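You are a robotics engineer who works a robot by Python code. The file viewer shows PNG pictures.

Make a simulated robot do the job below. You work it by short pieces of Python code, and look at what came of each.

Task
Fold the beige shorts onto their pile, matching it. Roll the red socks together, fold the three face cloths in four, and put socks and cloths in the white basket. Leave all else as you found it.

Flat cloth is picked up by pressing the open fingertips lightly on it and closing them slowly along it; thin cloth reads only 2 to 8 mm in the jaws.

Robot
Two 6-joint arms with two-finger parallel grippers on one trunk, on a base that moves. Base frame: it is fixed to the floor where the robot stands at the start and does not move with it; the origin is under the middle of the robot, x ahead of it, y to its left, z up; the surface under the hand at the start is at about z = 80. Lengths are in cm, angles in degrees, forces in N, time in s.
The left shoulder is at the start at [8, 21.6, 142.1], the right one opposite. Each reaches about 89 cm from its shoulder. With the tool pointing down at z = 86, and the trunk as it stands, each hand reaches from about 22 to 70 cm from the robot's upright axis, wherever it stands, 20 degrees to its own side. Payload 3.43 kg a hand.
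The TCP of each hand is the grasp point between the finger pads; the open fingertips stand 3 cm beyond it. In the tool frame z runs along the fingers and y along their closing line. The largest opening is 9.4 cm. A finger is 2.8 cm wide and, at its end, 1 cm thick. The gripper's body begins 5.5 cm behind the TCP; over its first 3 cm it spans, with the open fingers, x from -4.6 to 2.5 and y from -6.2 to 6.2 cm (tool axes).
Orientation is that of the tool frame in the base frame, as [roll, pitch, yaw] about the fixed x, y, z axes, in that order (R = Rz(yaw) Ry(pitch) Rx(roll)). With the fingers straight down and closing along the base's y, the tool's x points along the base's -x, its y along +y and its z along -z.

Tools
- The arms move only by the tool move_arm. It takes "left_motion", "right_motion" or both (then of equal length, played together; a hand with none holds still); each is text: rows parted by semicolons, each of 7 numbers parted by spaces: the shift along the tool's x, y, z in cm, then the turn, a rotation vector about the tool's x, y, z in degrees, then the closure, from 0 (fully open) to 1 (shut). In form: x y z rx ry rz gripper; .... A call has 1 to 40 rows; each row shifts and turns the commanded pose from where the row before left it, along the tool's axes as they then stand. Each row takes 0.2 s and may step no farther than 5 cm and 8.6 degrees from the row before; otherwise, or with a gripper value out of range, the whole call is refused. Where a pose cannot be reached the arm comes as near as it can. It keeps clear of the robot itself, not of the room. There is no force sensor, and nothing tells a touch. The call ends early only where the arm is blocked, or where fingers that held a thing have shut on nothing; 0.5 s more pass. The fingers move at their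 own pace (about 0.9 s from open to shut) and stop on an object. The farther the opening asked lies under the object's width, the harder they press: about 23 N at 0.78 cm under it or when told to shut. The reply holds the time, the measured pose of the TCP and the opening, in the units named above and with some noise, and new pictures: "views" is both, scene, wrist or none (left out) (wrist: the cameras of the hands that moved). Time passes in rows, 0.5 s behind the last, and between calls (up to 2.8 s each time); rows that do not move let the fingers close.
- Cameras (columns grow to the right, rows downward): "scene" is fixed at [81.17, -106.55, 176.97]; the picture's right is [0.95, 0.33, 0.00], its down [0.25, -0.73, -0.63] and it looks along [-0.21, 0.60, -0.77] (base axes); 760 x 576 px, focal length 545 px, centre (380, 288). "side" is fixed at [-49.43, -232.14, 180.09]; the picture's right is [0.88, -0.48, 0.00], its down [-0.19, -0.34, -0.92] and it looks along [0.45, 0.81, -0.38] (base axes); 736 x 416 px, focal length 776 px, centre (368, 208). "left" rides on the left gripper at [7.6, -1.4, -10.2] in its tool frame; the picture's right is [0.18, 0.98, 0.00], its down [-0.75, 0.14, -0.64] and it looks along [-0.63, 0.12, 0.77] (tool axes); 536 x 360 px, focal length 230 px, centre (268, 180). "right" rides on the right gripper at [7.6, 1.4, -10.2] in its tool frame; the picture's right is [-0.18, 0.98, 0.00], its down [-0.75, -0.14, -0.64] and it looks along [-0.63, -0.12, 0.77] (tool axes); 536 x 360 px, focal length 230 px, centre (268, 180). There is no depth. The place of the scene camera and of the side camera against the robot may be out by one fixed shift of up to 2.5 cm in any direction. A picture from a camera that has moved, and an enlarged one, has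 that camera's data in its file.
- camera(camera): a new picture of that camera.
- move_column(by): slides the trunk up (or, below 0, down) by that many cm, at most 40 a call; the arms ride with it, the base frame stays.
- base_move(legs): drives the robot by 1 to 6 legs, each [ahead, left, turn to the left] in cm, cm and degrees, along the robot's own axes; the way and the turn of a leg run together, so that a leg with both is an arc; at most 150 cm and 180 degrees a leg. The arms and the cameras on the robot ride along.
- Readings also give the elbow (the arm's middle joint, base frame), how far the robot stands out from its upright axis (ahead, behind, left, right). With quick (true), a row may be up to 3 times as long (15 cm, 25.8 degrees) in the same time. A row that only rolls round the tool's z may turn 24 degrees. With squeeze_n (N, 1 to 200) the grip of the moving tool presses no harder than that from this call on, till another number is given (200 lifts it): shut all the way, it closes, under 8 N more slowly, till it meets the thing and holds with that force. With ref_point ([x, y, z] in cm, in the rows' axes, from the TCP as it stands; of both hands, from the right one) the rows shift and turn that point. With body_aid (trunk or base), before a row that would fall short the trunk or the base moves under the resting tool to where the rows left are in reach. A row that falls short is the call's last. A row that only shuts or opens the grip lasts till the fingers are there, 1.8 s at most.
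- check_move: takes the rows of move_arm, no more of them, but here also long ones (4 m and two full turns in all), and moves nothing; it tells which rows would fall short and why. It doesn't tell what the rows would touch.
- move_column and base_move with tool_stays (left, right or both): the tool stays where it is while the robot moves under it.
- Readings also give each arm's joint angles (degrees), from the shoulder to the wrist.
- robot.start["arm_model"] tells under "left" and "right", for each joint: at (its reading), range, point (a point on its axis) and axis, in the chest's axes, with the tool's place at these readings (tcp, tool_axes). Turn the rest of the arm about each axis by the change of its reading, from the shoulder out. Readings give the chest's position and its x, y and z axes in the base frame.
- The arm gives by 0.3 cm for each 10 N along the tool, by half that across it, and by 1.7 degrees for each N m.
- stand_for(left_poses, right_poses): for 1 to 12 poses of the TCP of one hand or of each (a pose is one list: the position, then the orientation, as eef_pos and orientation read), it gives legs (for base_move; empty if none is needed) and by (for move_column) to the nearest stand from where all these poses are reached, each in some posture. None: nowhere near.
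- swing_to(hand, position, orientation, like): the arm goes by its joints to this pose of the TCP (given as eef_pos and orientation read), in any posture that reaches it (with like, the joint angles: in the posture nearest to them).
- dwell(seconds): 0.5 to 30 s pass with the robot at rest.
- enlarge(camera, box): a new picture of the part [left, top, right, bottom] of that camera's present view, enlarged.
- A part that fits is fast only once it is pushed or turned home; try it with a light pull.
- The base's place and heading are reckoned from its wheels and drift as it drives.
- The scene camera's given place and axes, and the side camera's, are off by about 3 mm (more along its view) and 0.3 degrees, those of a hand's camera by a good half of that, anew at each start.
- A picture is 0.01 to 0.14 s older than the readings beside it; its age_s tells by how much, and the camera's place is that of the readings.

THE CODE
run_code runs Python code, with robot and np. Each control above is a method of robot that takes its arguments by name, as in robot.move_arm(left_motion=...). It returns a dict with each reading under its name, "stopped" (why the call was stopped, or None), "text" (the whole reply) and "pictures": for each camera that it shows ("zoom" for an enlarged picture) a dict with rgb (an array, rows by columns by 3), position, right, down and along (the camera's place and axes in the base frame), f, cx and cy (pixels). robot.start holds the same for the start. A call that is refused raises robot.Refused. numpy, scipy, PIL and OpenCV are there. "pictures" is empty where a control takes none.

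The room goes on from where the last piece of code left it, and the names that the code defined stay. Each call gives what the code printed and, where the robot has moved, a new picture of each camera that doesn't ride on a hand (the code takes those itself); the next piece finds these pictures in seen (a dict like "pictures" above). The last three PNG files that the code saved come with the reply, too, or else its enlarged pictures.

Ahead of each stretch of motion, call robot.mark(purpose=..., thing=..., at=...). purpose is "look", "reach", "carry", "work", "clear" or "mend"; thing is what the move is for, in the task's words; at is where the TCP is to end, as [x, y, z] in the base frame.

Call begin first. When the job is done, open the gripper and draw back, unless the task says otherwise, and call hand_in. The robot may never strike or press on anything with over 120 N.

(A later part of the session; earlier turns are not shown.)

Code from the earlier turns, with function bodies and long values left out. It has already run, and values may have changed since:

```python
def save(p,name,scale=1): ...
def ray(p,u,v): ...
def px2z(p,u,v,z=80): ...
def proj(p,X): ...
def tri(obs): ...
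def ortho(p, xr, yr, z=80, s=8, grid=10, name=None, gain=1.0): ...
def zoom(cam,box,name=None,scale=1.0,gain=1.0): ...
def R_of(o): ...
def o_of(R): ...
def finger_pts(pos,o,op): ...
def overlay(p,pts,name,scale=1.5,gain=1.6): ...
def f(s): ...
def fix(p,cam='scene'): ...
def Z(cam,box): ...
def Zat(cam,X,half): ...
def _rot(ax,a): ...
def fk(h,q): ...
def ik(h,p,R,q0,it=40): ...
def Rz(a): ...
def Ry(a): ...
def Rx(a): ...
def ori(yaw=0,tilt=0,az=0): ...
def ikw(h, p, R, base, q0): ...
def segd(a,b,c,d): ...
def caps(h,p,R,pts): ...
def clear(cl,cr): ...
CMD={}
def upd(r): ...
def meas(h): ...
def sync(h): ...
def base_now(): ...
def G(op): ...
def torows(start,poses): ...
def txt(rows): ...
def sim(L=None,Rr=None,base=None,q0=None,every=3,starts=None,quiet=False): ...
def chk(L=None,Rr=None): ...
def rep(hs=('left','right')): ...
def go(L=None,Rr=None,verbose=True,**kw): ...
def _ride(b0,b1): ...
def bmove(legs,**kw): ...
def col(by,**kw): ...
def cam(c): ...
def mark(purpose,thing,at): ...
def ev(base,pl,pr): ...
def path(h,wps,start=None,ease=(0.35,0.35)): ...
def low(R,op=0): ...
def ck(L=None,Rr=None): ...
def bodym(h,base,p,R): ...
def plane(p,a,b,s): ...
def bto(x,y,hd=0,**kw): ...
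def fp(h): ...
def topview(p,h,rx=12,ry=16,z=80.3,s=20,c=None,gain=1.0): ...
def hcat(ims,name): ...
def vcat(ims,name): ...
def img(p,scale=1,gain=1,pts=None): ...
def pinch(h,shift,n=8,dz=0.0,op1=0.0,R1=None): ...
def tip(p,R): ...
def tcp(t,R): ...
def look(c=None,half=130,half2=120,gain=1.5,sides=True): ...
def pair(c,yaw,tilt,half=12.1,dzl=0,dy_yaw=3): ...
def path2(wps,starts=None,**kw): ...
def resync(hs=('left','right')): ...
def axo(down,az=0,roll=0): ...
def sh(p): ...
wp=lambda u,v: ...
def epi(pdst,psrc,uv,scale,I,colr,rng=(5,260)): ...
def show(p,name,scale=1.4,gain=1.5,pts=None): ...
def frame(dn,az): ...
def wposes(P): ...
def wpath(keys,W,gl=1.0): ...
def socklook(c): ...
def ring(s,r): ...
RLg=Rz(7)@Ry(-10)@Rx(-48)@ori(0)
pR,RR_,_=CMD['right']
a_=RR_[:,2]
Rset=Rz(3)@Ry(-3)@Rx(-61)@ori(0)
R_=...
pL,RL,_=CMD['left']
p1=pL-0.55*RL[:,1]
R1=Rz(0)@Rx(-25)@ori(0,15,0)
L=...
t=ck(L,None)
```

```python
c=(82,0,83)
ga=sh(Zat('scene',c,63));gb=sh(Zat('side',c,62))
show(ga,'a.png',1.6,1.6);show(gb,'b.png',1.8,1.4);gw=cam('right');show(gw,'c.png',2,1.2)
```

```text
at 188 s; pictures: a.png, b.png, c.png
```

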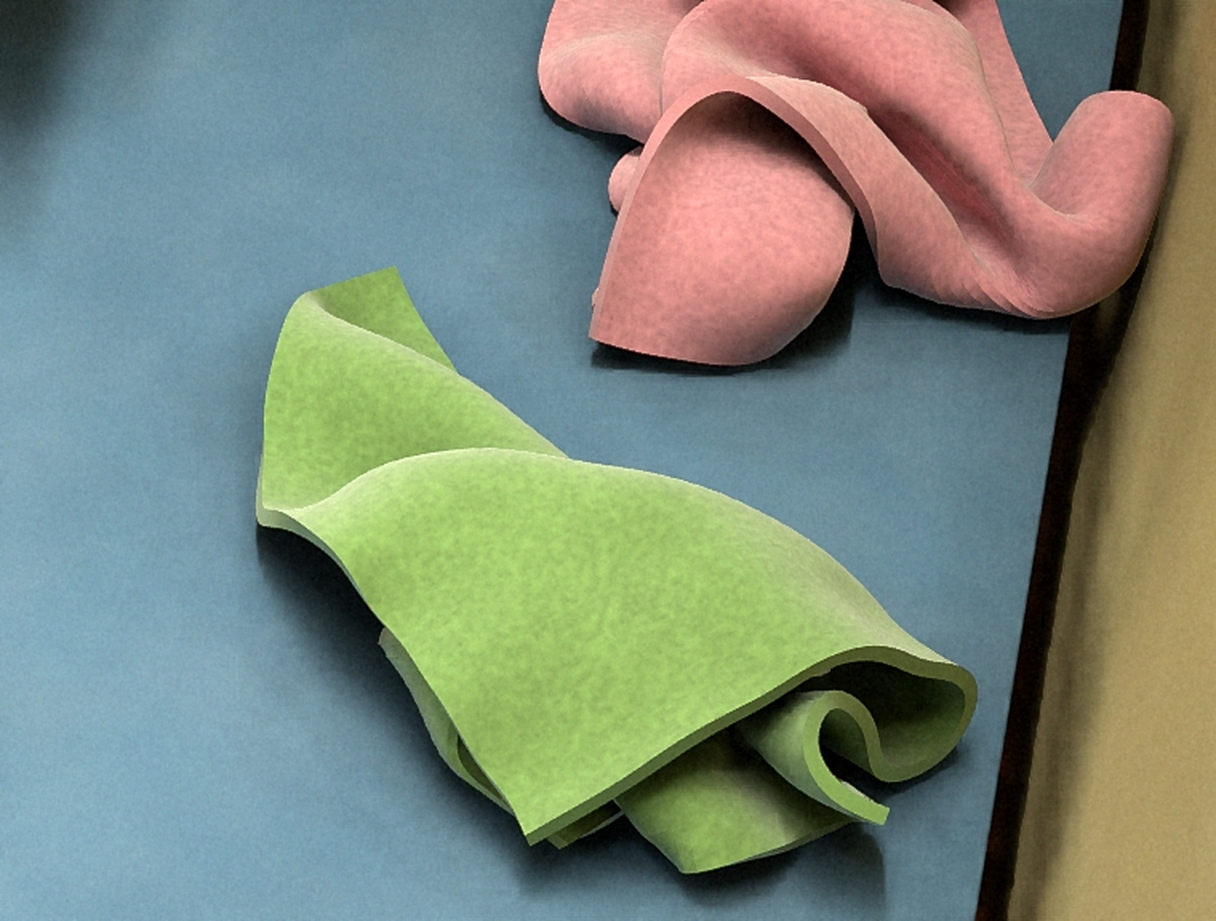

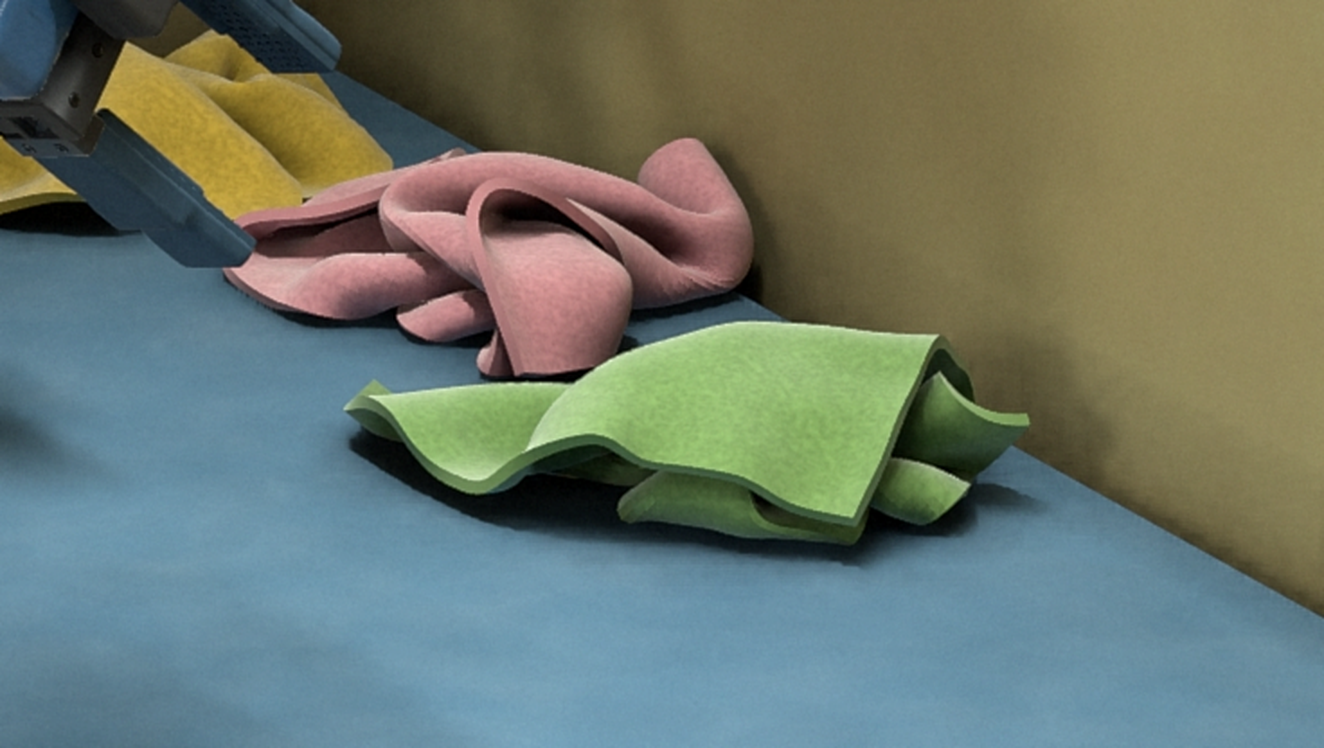

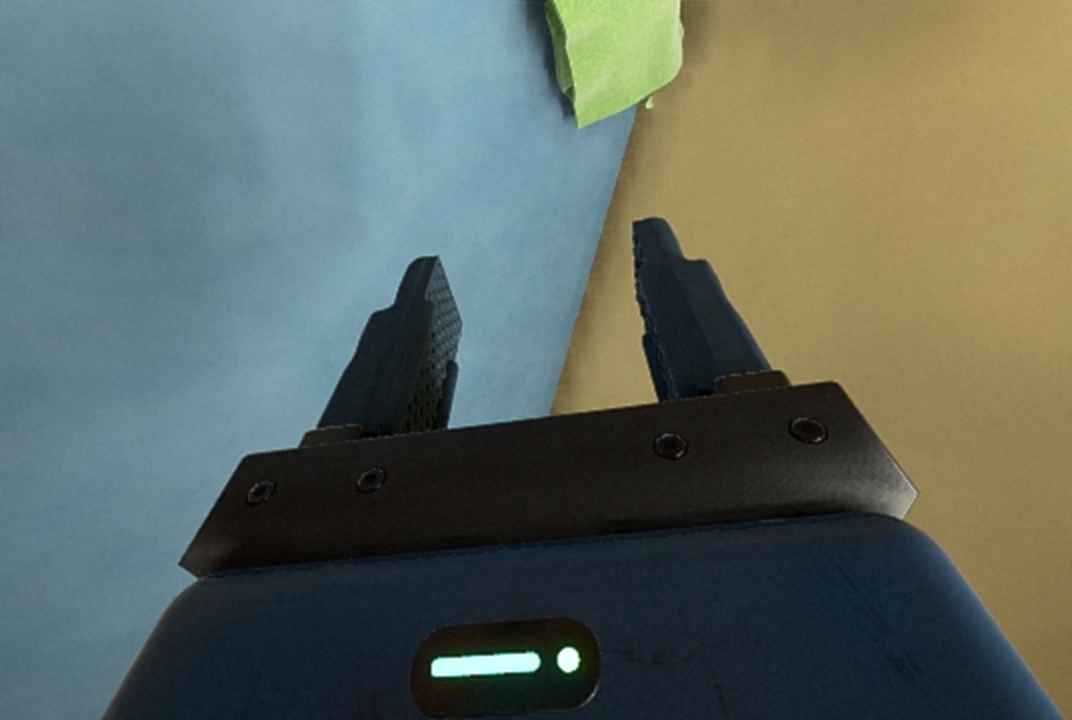

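```python
def T2(A,B,pa=None,pb=None,sa=1.6,sb=1.8,extra=[]):
    X,res=tri([(pa or ga,A[0]/sa,A[1]/sa),(pb or gb,B[0]/sb,B[1]/sb)]+extra);return X,np.round(res,2)
for nm,A,B,ex in[('G1 corner',(395,267),(375,380),[]),('ridge',(305,295),(347,407),[]),('valley',(262,518),(480,487),[]),('arch',(335,540),(590,440),[]),('G2 corner',(528,838),(857,522),[(gw,579/2,128/2)]),('top fold',(870,648),(940,337),[]),('G3 corner',(887,815),(1027,418),[(gw,650/2,106/2)]),('under',(560,845),(857,542),[]),('under2',(688,870),(925,522),[]),('under3',(381,640),(620,510),[])]:
    X,res=T2(A,B,extra=ex);print(nm,X.round(1),res)
ortho(ga,(68,96),(-16,14),82,28,2,'a.png',1.5);
```

```text
G1 corner [75.   7.6 81.4] [0.17 0.17]
ridge [72.9  5.7 81.3] [0.17 0.17]
valley [73.5 -3.  81.1] [0.27 0.27]
arch [75.8 -6.3 83.6] [0.04 0.04]
G2 corner [ 82.2 -13.4  81.8] [0.17 0.2  0.08]
top fold [89.  -7.3 85.1] [0.25 0.25]
G3 corner [ 90.1 -11.2  83.3] [0.33 0.32 0.28]
under [ 83.1 -11.7  80.3] [0.14 0.14]
under2 [ 86.2 -11.2  80.2] [0.3 0.3]
under3 [77.4 -5.9 80.5] [0.28 0.28]
at 188 s; pictures: a.png
```

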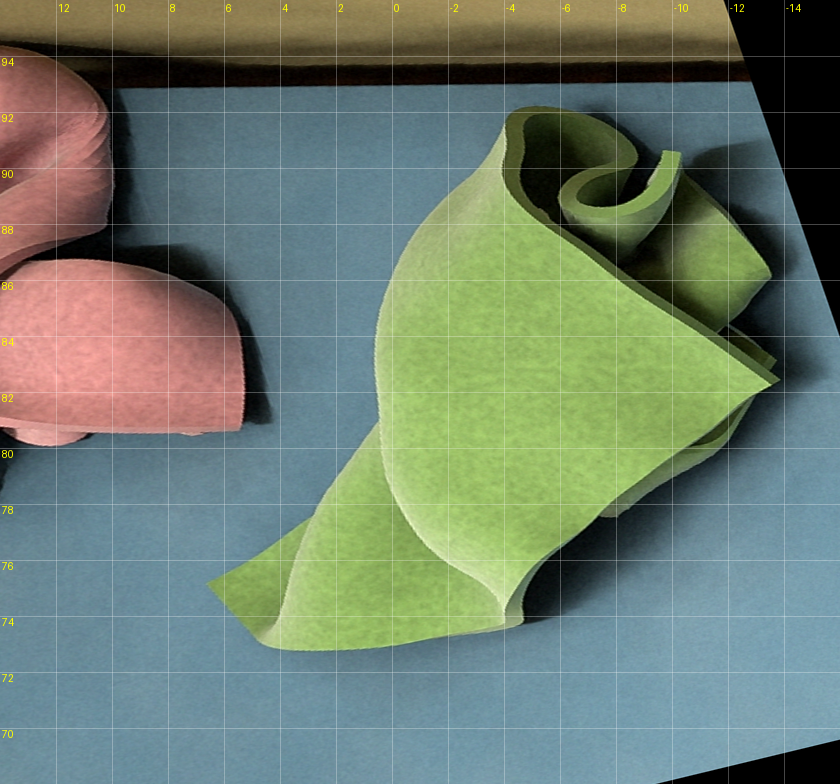

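```python
mark('reach','green face cloth',[68,-6,92])
bto(11.5,-11.5,0)
col(-3.5)
RG1=ori(5,18,5);RG2=ori(0,30,0)
L=path('left',[(tcp((72.5,2,88),RG1),Rx(-8)@ori(3,17,3),G(6),5),(tcp((75.2,5.7,84),RG1),RG1,G(6),6)])
R_=path('right',[(tcp((76,-21,91),RG2),axo(54,2,30),G(5),6),(tcp((82.4,-12,87),RG2),RG2,G(5),5)])
sim(L,R_,every=5);print(ck(L,R_))
a=Zat('scene',meas('right')[0],63);b=Zat('side',meas('right')[0],62);a2=Zat('scene',meas('left')[0],63)
vcat([img(a,1,1.8,fp('right')),img(b,1,1.5,np.vstack([fp('right'),fp('left')]))],'a.png');show(a2,'b.png',1,1.8,fp('left'))
show(Zat('scene',(48,16,82),63),'c.png',1.3,2.0)
```

```text
left at [68.21 -5.32 94.64] meas-cmd [0. 0. 0.] ang 0.0 open 6.05 q [-8.7, 13.3, 0.0, 93.1, 21.1, -86.1, 16.2]
right at [ 64.63 -31.64  99.96] meas-cmd [0. 0. 0.] ang 0.0 open 6.01 q [-0.8, -6.4, 0.0, 119.5, 3.9, -67.2, 67.0]
t 189.8 base [11.94, -11.6, -0.4] chest [11.74, -11.74, 141.59]
left at [68.14 -5.11 91.19] meas-cmd [0. 0. 0.] ang 0.0 open 6.05 q [-8.7, 13.3, 0.0, 93.0, 21.2, -86.0, 16.1]
right at [ 64.58 -31.47  96.54] meas-cmd [0. 0. 0.] ang 0.0 open 6.01 q [-0.8, -6.3, 0.0, 119.4, 3.9, -67.1, 67.0]
t 190.9 base [11.93, -11.56, -0.4] chest [11.61, -11.54, 138.14]
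 0 |l p[69, -4, 91] q[-9, 14, 93, 18, -87, 16] ez104 dq4 |r p[66, -31, 96] q[-2, -4, 117, 3, -69, 62] ez102 dq5 clr16
 5 |l p[72, 3, 91] q[-6, 19, 87, 3, -88, 11] ez105 dq2 |r p[74, -21, 94] q[-16, 15, 92, -8, -72, 43] ez104 dq6 clr11
10 |l p[74, 6, 87] q[-6, 21, 77, -3, -80, 11] ez106 dq1 |r p[81, -12, 90] q[-23, 34, 57, -12, -64, 25] ez110 dq6 clr5
left rows 11 max step 1.9 cm 3.5 deg; right rows 11 max step 3.0 cm 6.8 deg; worst ik 0.00, min clearance 4.8
every row is in reach
at 191 s; pictures: scene, side, a.png, b.png, c.png
```

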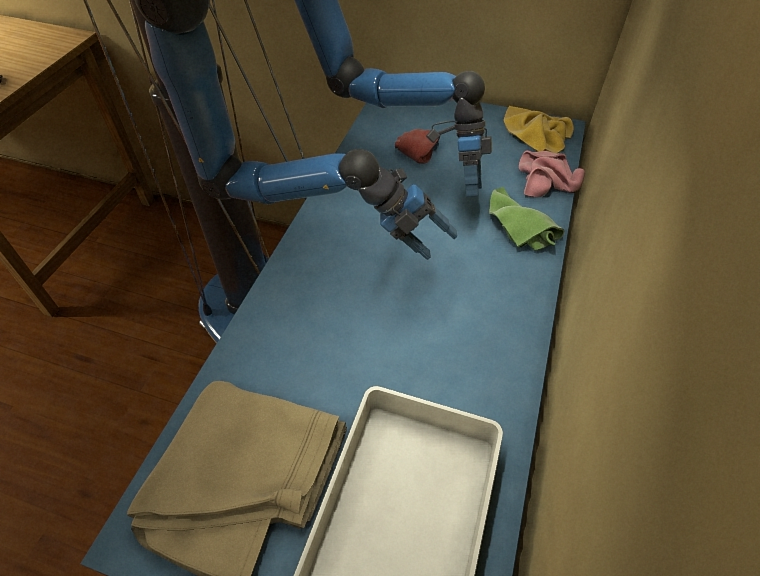

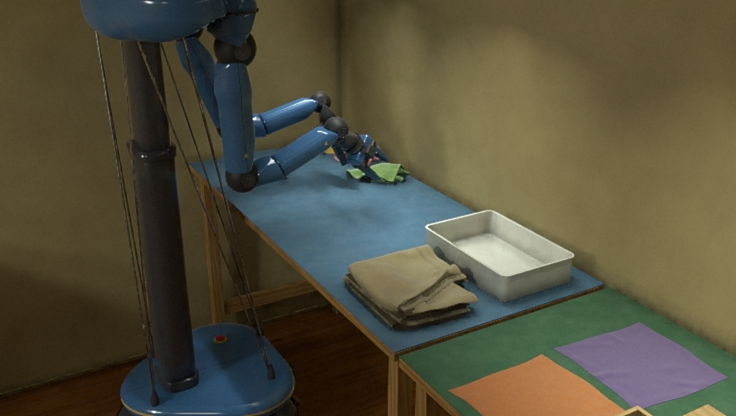

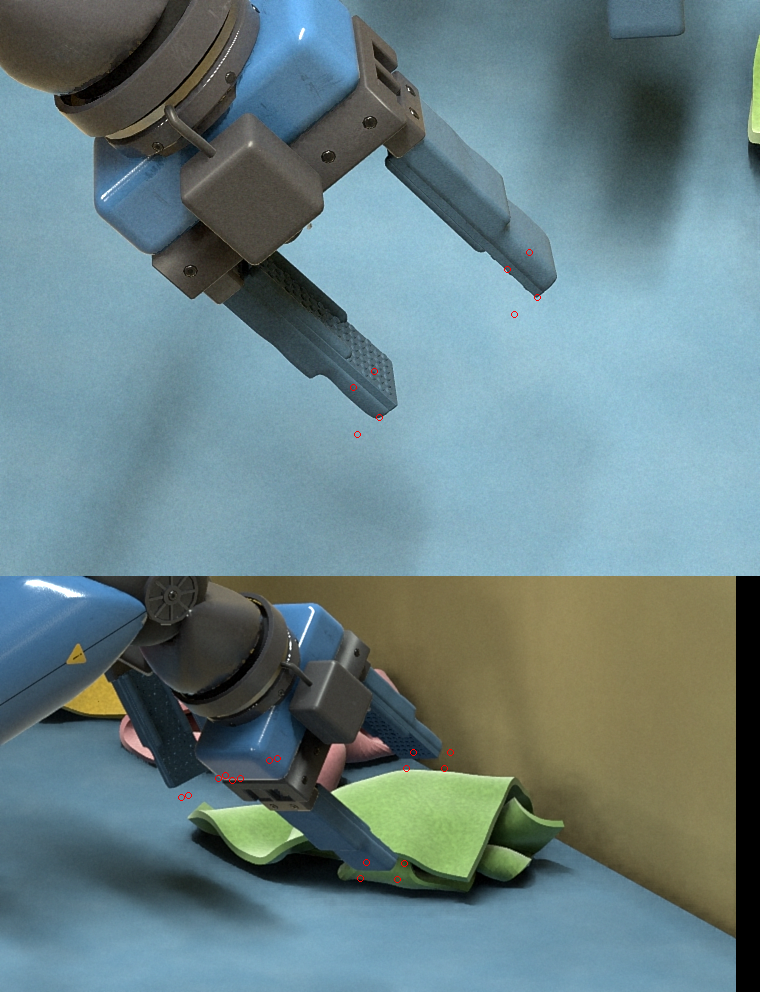

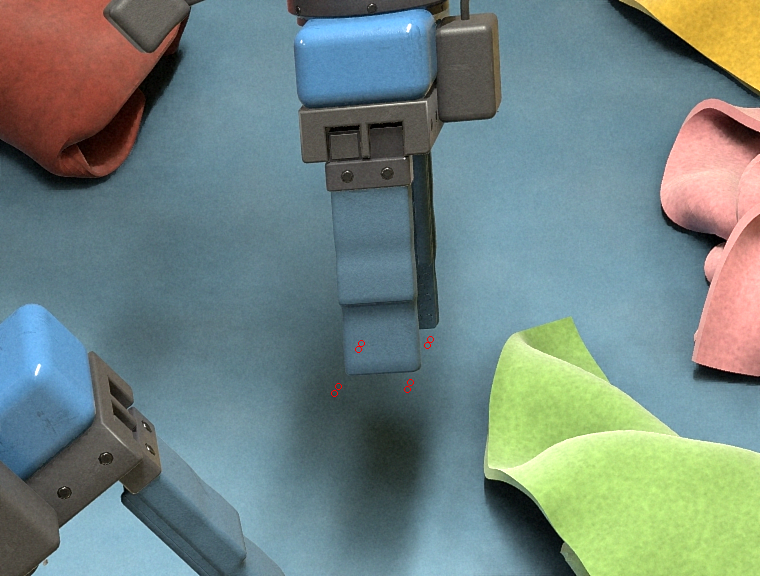

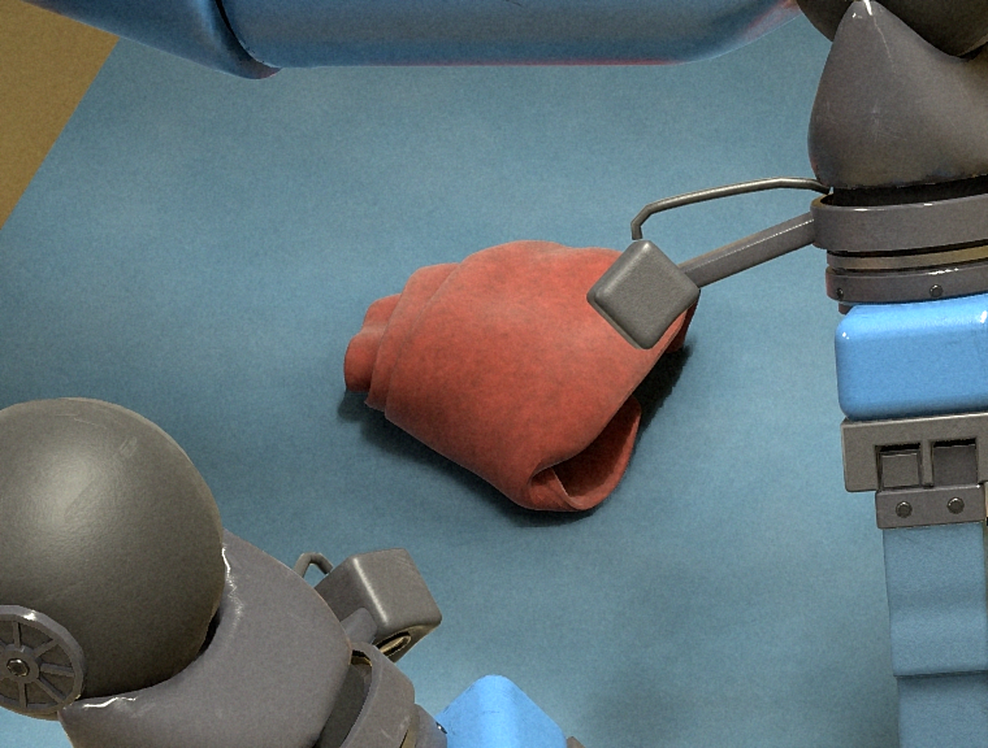

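```python
import inspect
OFF=np.array([-0.3,-0.7,0.])
p=cam('scene');show(p,'c.png',1.4,1.4)
ga,gb=look((82,0,81),90,90)
print(L[-1],R_[-1]);print(ck(L,R_))
```

```text
(array([74.27647673,  5.61920218, 86.85316955]), array([[-9.47437459e-01, -8.71557427e-02,  3.07841091e-01],
       [-8.28900371e-02,  9.96194698e-01,  2.69326057e-02],
       [-3.09016994e-01,  1.38777878e-17, -9.51056516e-01]]), 0.36170212765957455) (array([ 80.9       , -12.        ,  89.59807621]), array([[-8.66025404e-01,  6.28571263e-18,  5.00000000e-01],
       [-6.28571263e-18,  1.00000000e+00, -2.34585989e-17],
       [-5.00000000e-01, -2.34585989e-17, -8.66025404e-01]]), 0.46808510638297873)
every row is in reach
at 191 s; pictures: scene, side, c.png, a.png, b.png
```

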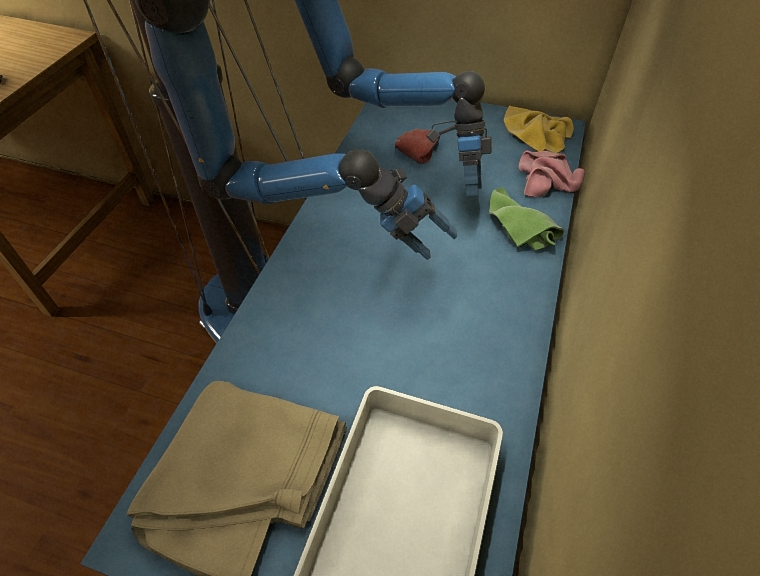

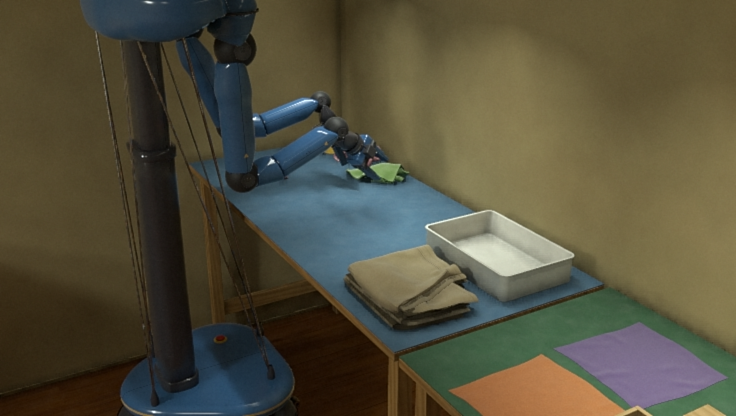

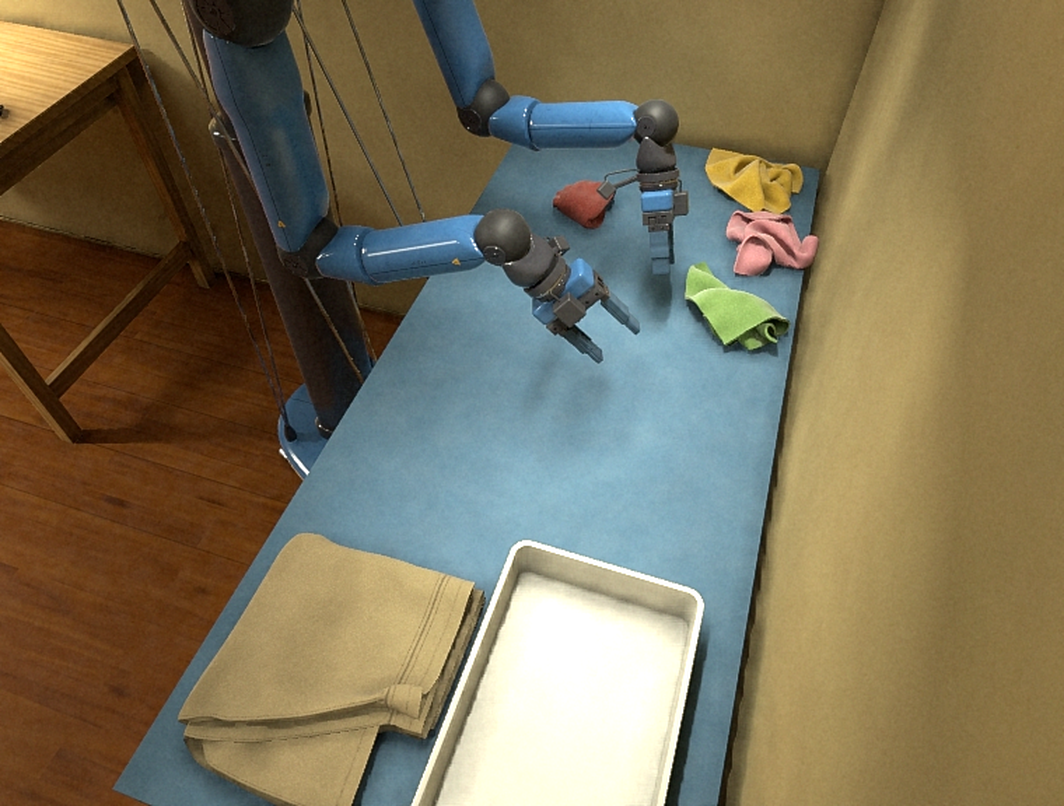

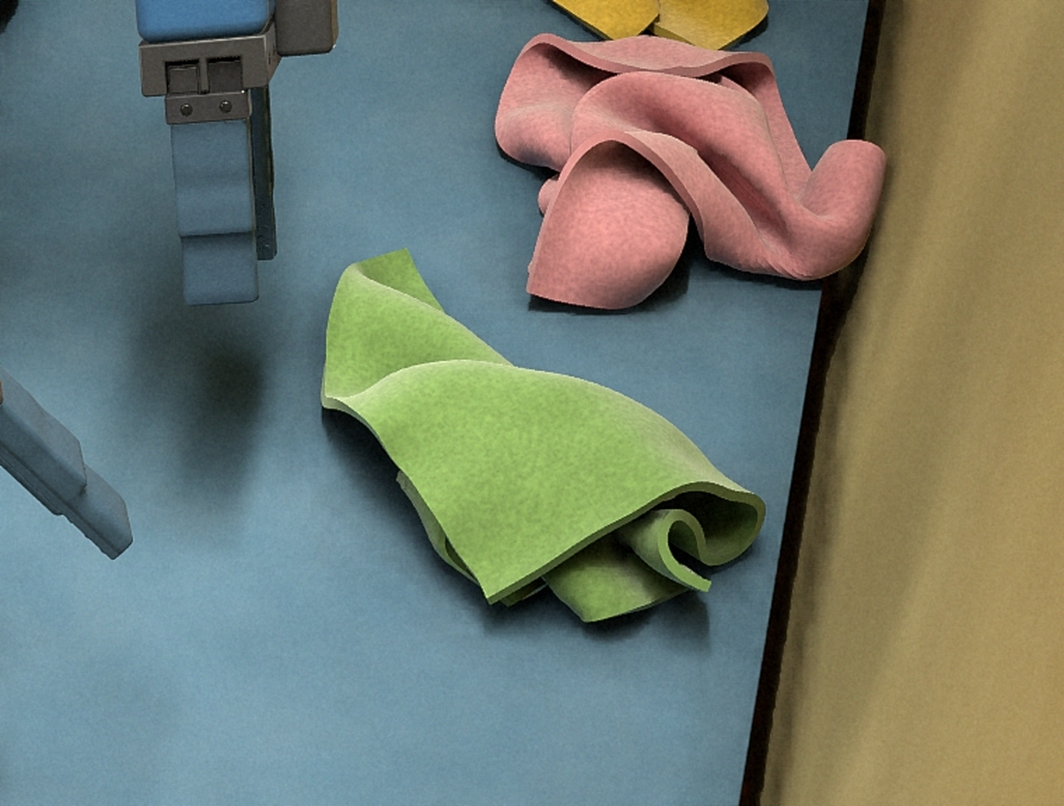

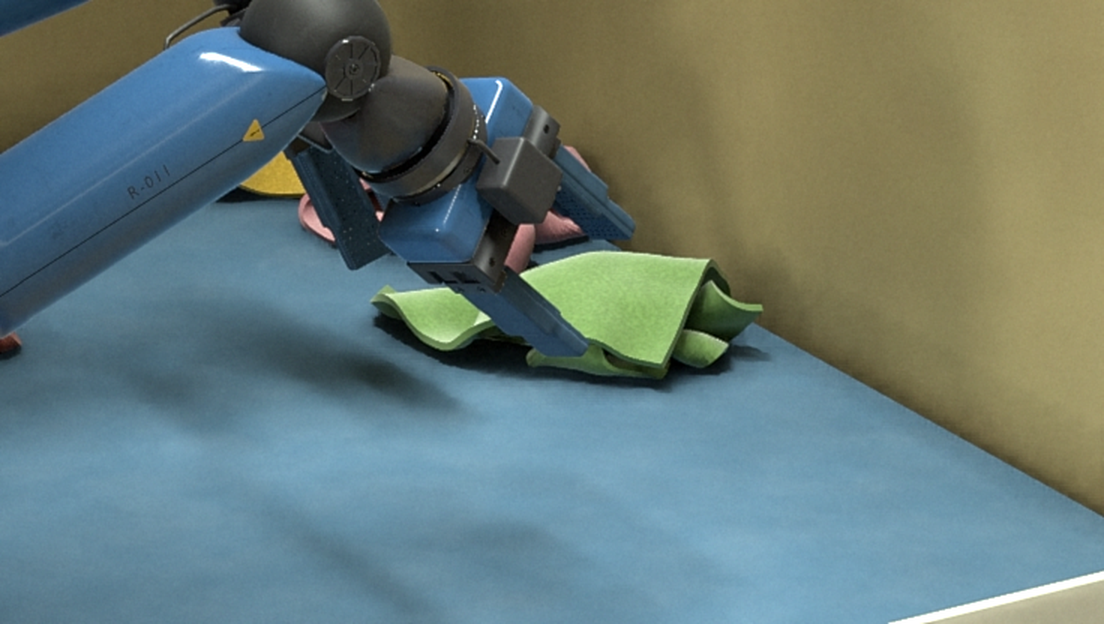

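```python
mark('reach','green face cloth',[74.3,5.6,84])
go(L,R_)
pl=cam('left');pr=cam('right')
hcat([img(pl,1.8,1.3,fp('left')),img(pr,1.8,1.3,fp('right'))]).save('c.png')
ga,gb=look((82,-3,82),80,80)
```

```text
left at [74.23  5.53 86.86] meas-cmd [-0.05 -0.09  0.01] ang 0.1 open 6.05 q [-5.7, 21.2, 0.0, 76.8, -3.5, -80.4, 11.1]
right at [ 80.89 -11.98  89.65] meas-cmd [-0.01  0.02  0.05] ang 0.1 open 4.91 q [-22.7, 34.4, 0.0, 57.1, -12.2, -64.0, 25.1]
t 193.7 base [11.93, -11.56, -0.4] chest [11.64, -11.53, 138.14]
Traceback (most recent call last):
  File "code85", line 4, in <module>
    hcat([img(pl,1.8,1.3,fp('left')),img(pr,1.8,1.3,fp('right'))]).save('c.png')
    ~~~~^^^^^^^^^^^^^^^^^^^^^^^^^^^^^^^^^^^^^^^^^^^^^^^^^^^^^^^^^^
TypeError: hcat() missing 1 required positional argument: 'name'
at 194 s; pictures: scene, side
```

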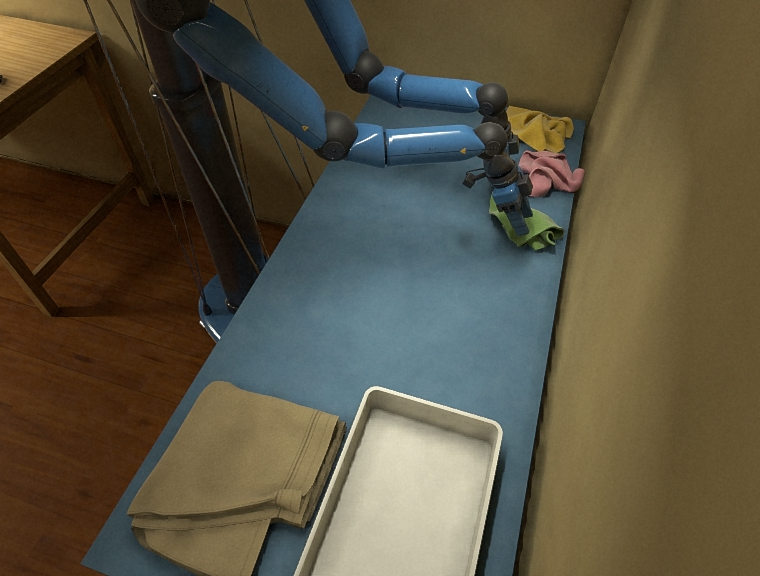

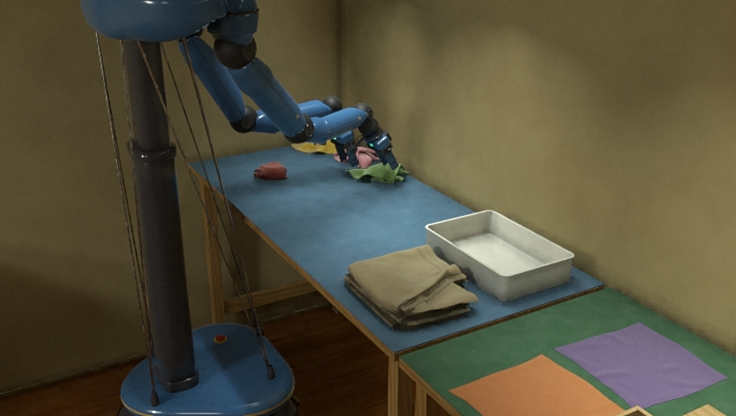

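```python
ga0,gb0=ga,gb
pl=cam('left');pr=cam('right')
show(pl,'a.png',2.2,1.3,fp('left'));show(pr,'b.png',2.2,1.3,fp('right'))
gb=Zat('side',(82,-3,82),62);show(gb,'c.png',1.6,1.5)
```

```text
at 194 s; pictures: a.png, b.png, c.png
```

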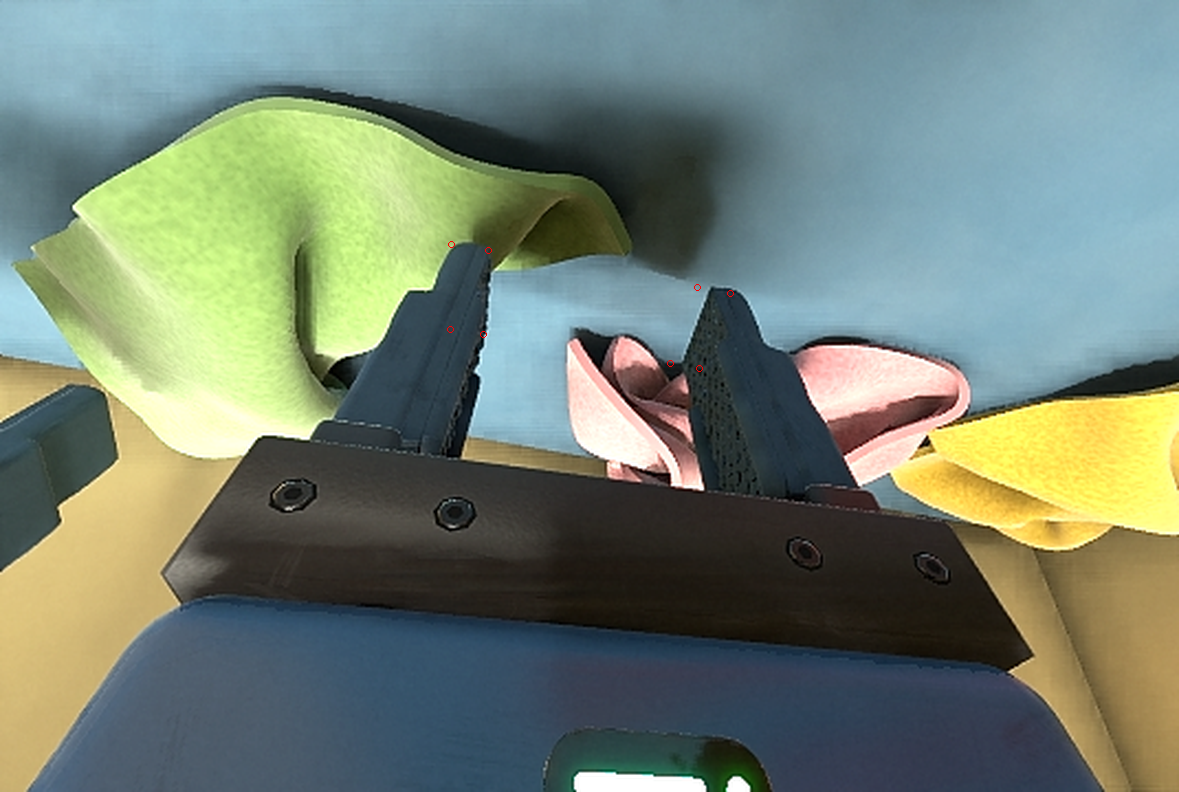

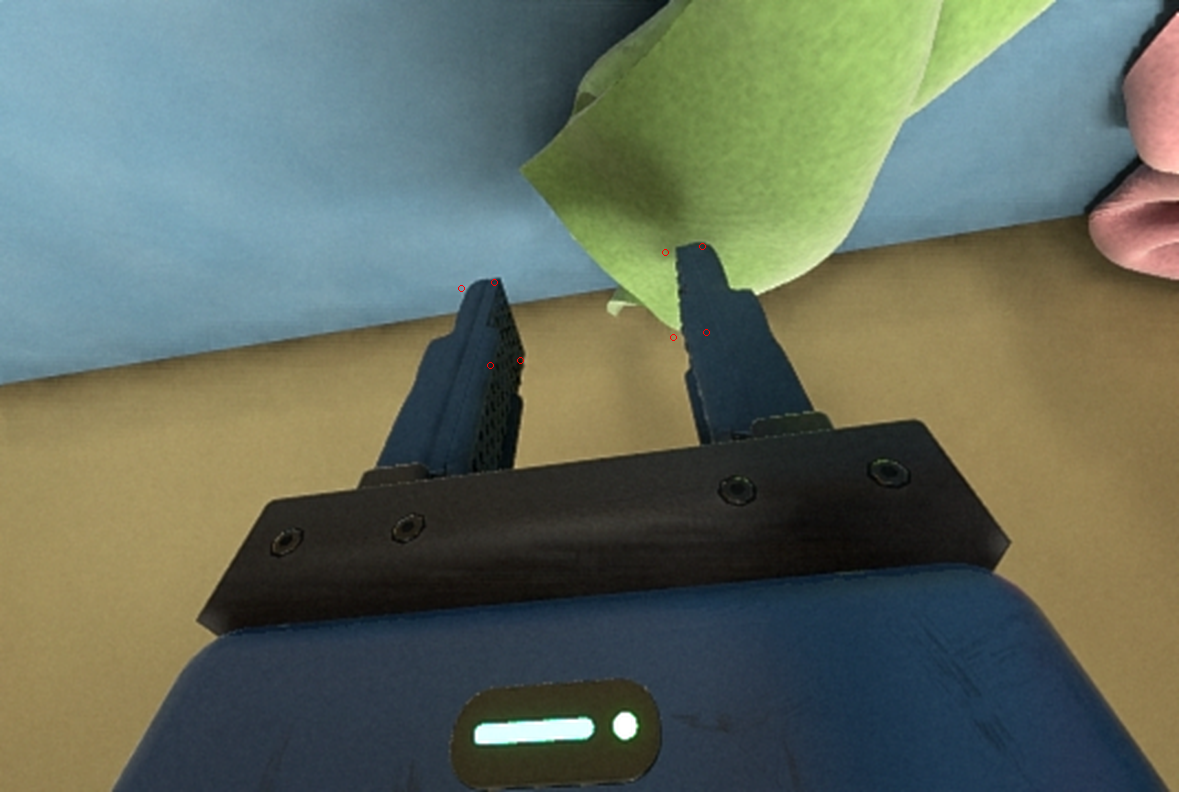

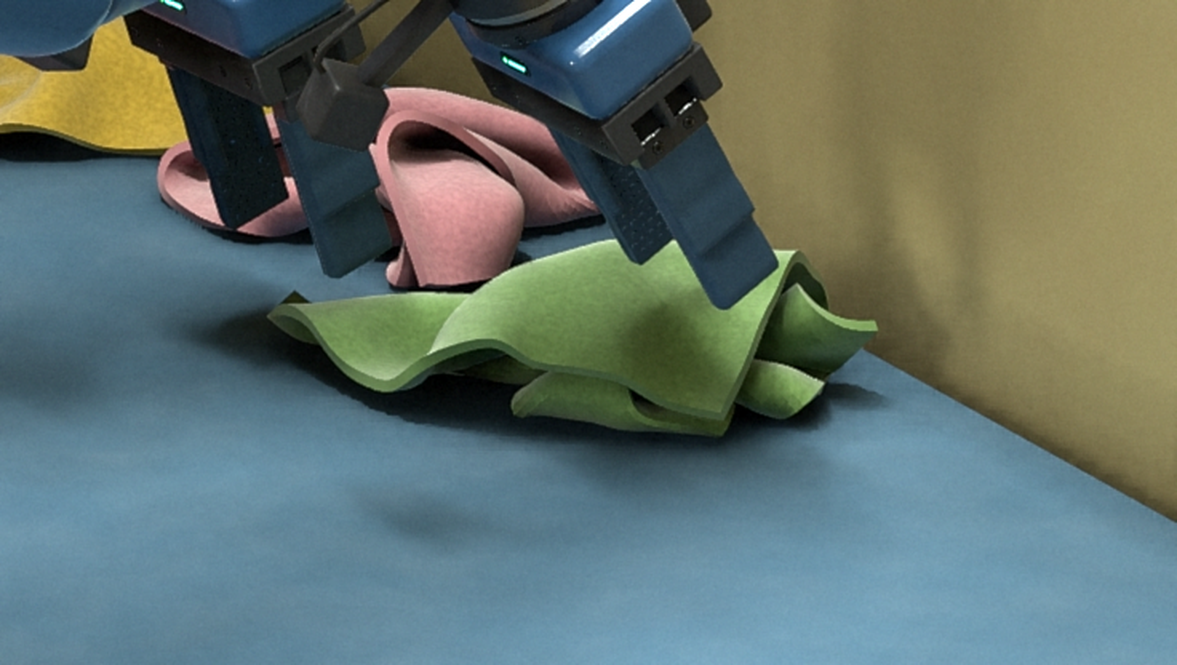

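```python
def t(*o):
    X,r=tri([(p,u/s,v/s) for p,s,u,v in o]);return np.round(X,2),np.round(r,2)
print(np.array(ga0['position']),np.array(gb['position']))
print('G2 wrists',t((pr,2.2,521,168),(pl,2.2,74,208)))
print('G2 fixed',t((ga0,1.4,487,598),(gb,1.6,722,417)))
print('G2 all',t((pr,2.2,521,168),(pl,2.2,74,208),(ga0,1.4,487,598),(gb,1.6,722,417)))
print('G1',t((pl,2.2,630,250),(ga0,1.4,406,249),(gb,1.6,293,291)))
print('G1 fixed',t((ga0,1.4,406,249),(gb,1.6,293,291)))
print('G1 bump',t((pl,2.2,587,177),(ga0,1.4,350,265),(gb,1.6,272,310)))
print('lower corner',t((ga0,1.4,506,605),(gb,1.6,722,436)))
print('lower 2',t((ga0,1.4,590,621),(gb,1.6,790,417)))
print('G3',t((ga0,1.4,709,586),(gb,1.6,876,325),(pr,2.2,611,313)))
print('edge mid', t((ga0,1.4,600,533),(gb,1.6,757,335)))
print('edge top', t((ga0,1.4,693,483),(gb,1.6,795,252)))
```

```text
[  80.53 -107.99  175.59] [ -50.08 -233.57  178.71]
G2 wrists (array([ 83.24, -14.33,  78.69]), array([1.06, 1.06]))
G2 fixed (array([ 82.09, -12.43,  81.61]), array([0.11, 0.11]))
G2 all (array([ 81.59, -12.87,  81.18]), array([0.93, 1.85, 0.77, 0.71]))
G1 (array([74.56,  7.04, 81.82]), array([0.39, 0.49, 0.41]))
G1 fixed (array([74.87,  8.25, 81.29]), array([0.2, 0.2]))
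G1 bump (array([72.45,  4.98, 82.03]), array([0.38, 0.48, 0.31]))
lower corner (array([ 82.9 , -11.15,  80.26]), array([0.15, 0.15]))
lower 2 (array([ 86.22, -10.76,  80.22]), array([0.26, 0.26]))
G3 (array([ 89.79, -11.34,  83.5 ]), array([0.56, 0.38, 0.55]))
edge mid (array([85.74, -8.81, 83.07]), array([0.11, 0.11]))
edge top (array([88.63, -6.94, 85.23]), array([0.24, 0.24]))
at 194 s; pictures: none, as the robot has not moved
```

```python
A=sh(ga0);B=sh(gb)
print('G2',t((pr,2.2,521,168),(A,1.4,487,598),(B,1.6,722,417)))
print('G2 w',t((pr,2.2,521,168),(pl,2.2,14,263)))
G2=t((pr,2.2,521,168),(A,1.4,487,598),(B,1.6,722,417))[0]
print(proj(pl,G2)*2.2)
G1,r=t((pl,2.2,630,250),(A,1.4,406,249),(B,1.6,293,291));print('G1',G1,r)
print('bump',t((pl,2.2,587,177),(A,1.4,350,265),(B,1.6,272,310)))
for n,X in dict(a=px2z(pl,510/2.2,270/2.2,81),b=px2z(pl,470/2.2,160/2.2,80.8),c=px2z(pl,290/2.2,97/2.2,81)).items(): print(n,np.round(X,2))
show(B,'c.png',1.6,1.5,np.vstack([fp('left'),fp('right')]))
topview(pl,'left',10,14,81.3,30,c=np.array([77,2,0])).save('a.png')
topview(pr,'right',10,14,81.8,30,c=np.array([82,-8,0])).save('b.png')
```

```text
G2 (array([ 81.68, -13.49,  81.84]), array([0.09, 0.17, 0.17]))
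G2 w (array([ 81.3 , -13.52,  82.13]), array([0.05, 0.05]))
[ 28.37221368 266.5919406 ]
G1 [74.45  6.88 81.64] [0.16 0.26 0.33]
bump (array([72.35,  4.83, 81.81]), array([0.13, 0.24, 0.24]))
a [77.19  3.13 81.  ]
b [73.44  1.43 80.8 ]
c [72.91 -3.26 81.  ]
at 194 s; pictures: c.png, a.png, b.png
```

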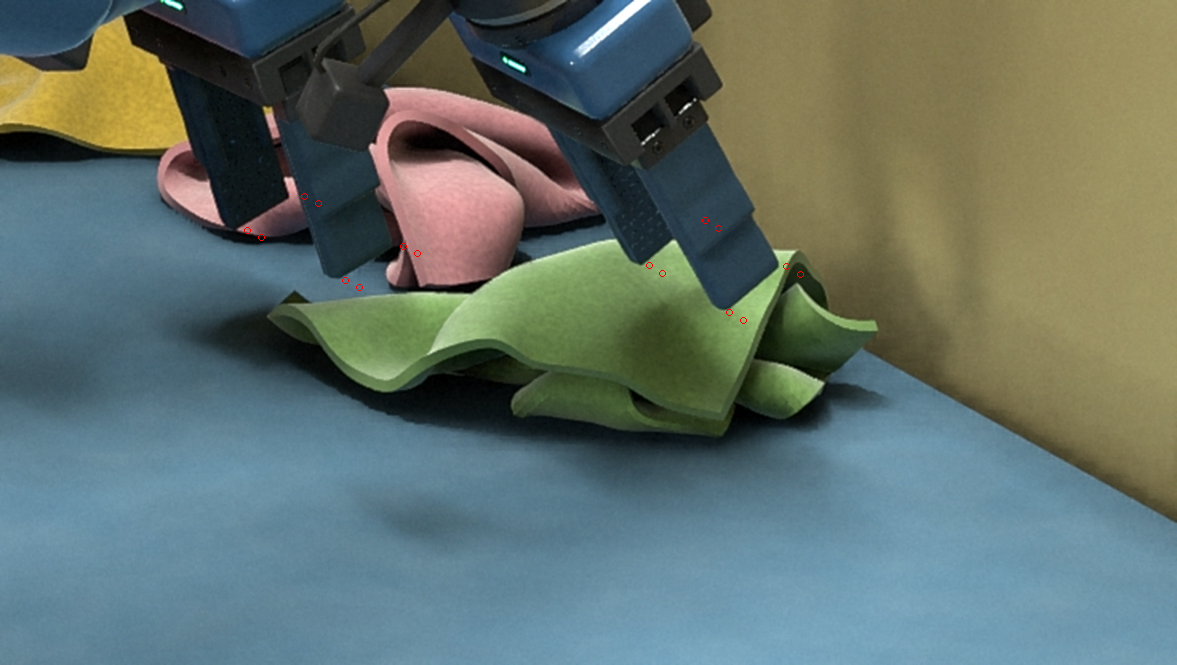

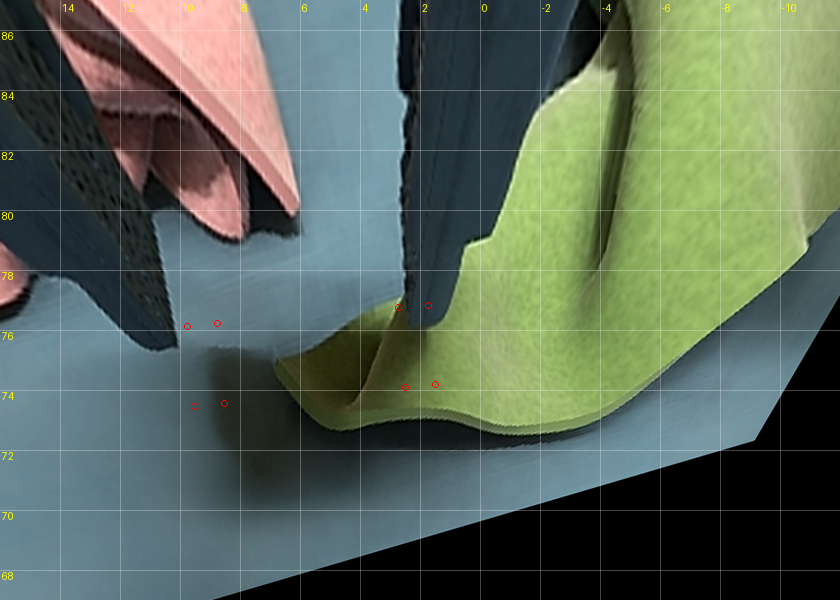

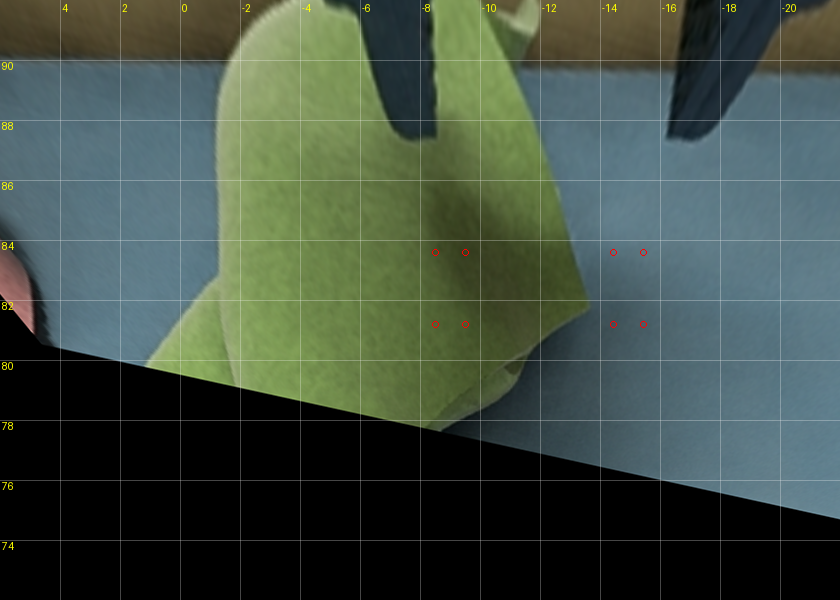

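```python
RG1=ori(5,18,5); RG2=Rx(16)@ori(0,30,0)
tl=np.array([74.7,5.75,80.5])
e=RG2[:,1];Po=np.array([82.1,-14.1,81.15]);tr=Po+2.3*e
print(low(RG1,4.8),low(RG2,4.6),tr,tr+2.3*e)
L=path('left',[(tcp(tl,RG1),RG1,G(4.8),7)])
R_=path('right',[(tcp(tr+[0,-0.3,2.5],RG2),RG2,G(4.6),4),(tcp(tr,RG2),RG2,G(4.6),3)])
print(ck(L,R_))
if 'every row' in ck(L,R_):
    mark('reach','green face cloth',tcp(tl,RG1))
    go(L,R_)
    pl=cam('left');pr=cam('right')
    show(pl,'a.png',2.0,1.3);show(pr,'b.png',2.0,1.3)
    gb=Zat('side',(80,-3,82),62);show(gb,'c.png',1.6,1.5)
```

```text
3.2077712878093565 3.9032940308093145 [ 82.1        -11.8890981   81.78396592] [82.1        -9.6781962  82.41793184]
every row is in reach
left at [73.82  5.62 83.58] meas-cmd [ 0.04 -0.05  0.23] ang 0.2 open 4.94 q [-5.5, 20.6, 0.0, 71.7, -3.3, -74.6, 11.4]
right at [ 80.67 -12.7   84.28] meas-cmd [ 0.07 -0.09 -0.  ] ang 0.4 open 4.61 q [-17.3, 31.7, 0.0, 50.5, 6.0, -48.7, 18.8]
t 196.3 base [11.93, -11.56, -0.4] chest [11.57, -11.52, 138.14]
at 196 s; pictures: scene, side, a.png, b.png, c.png
```

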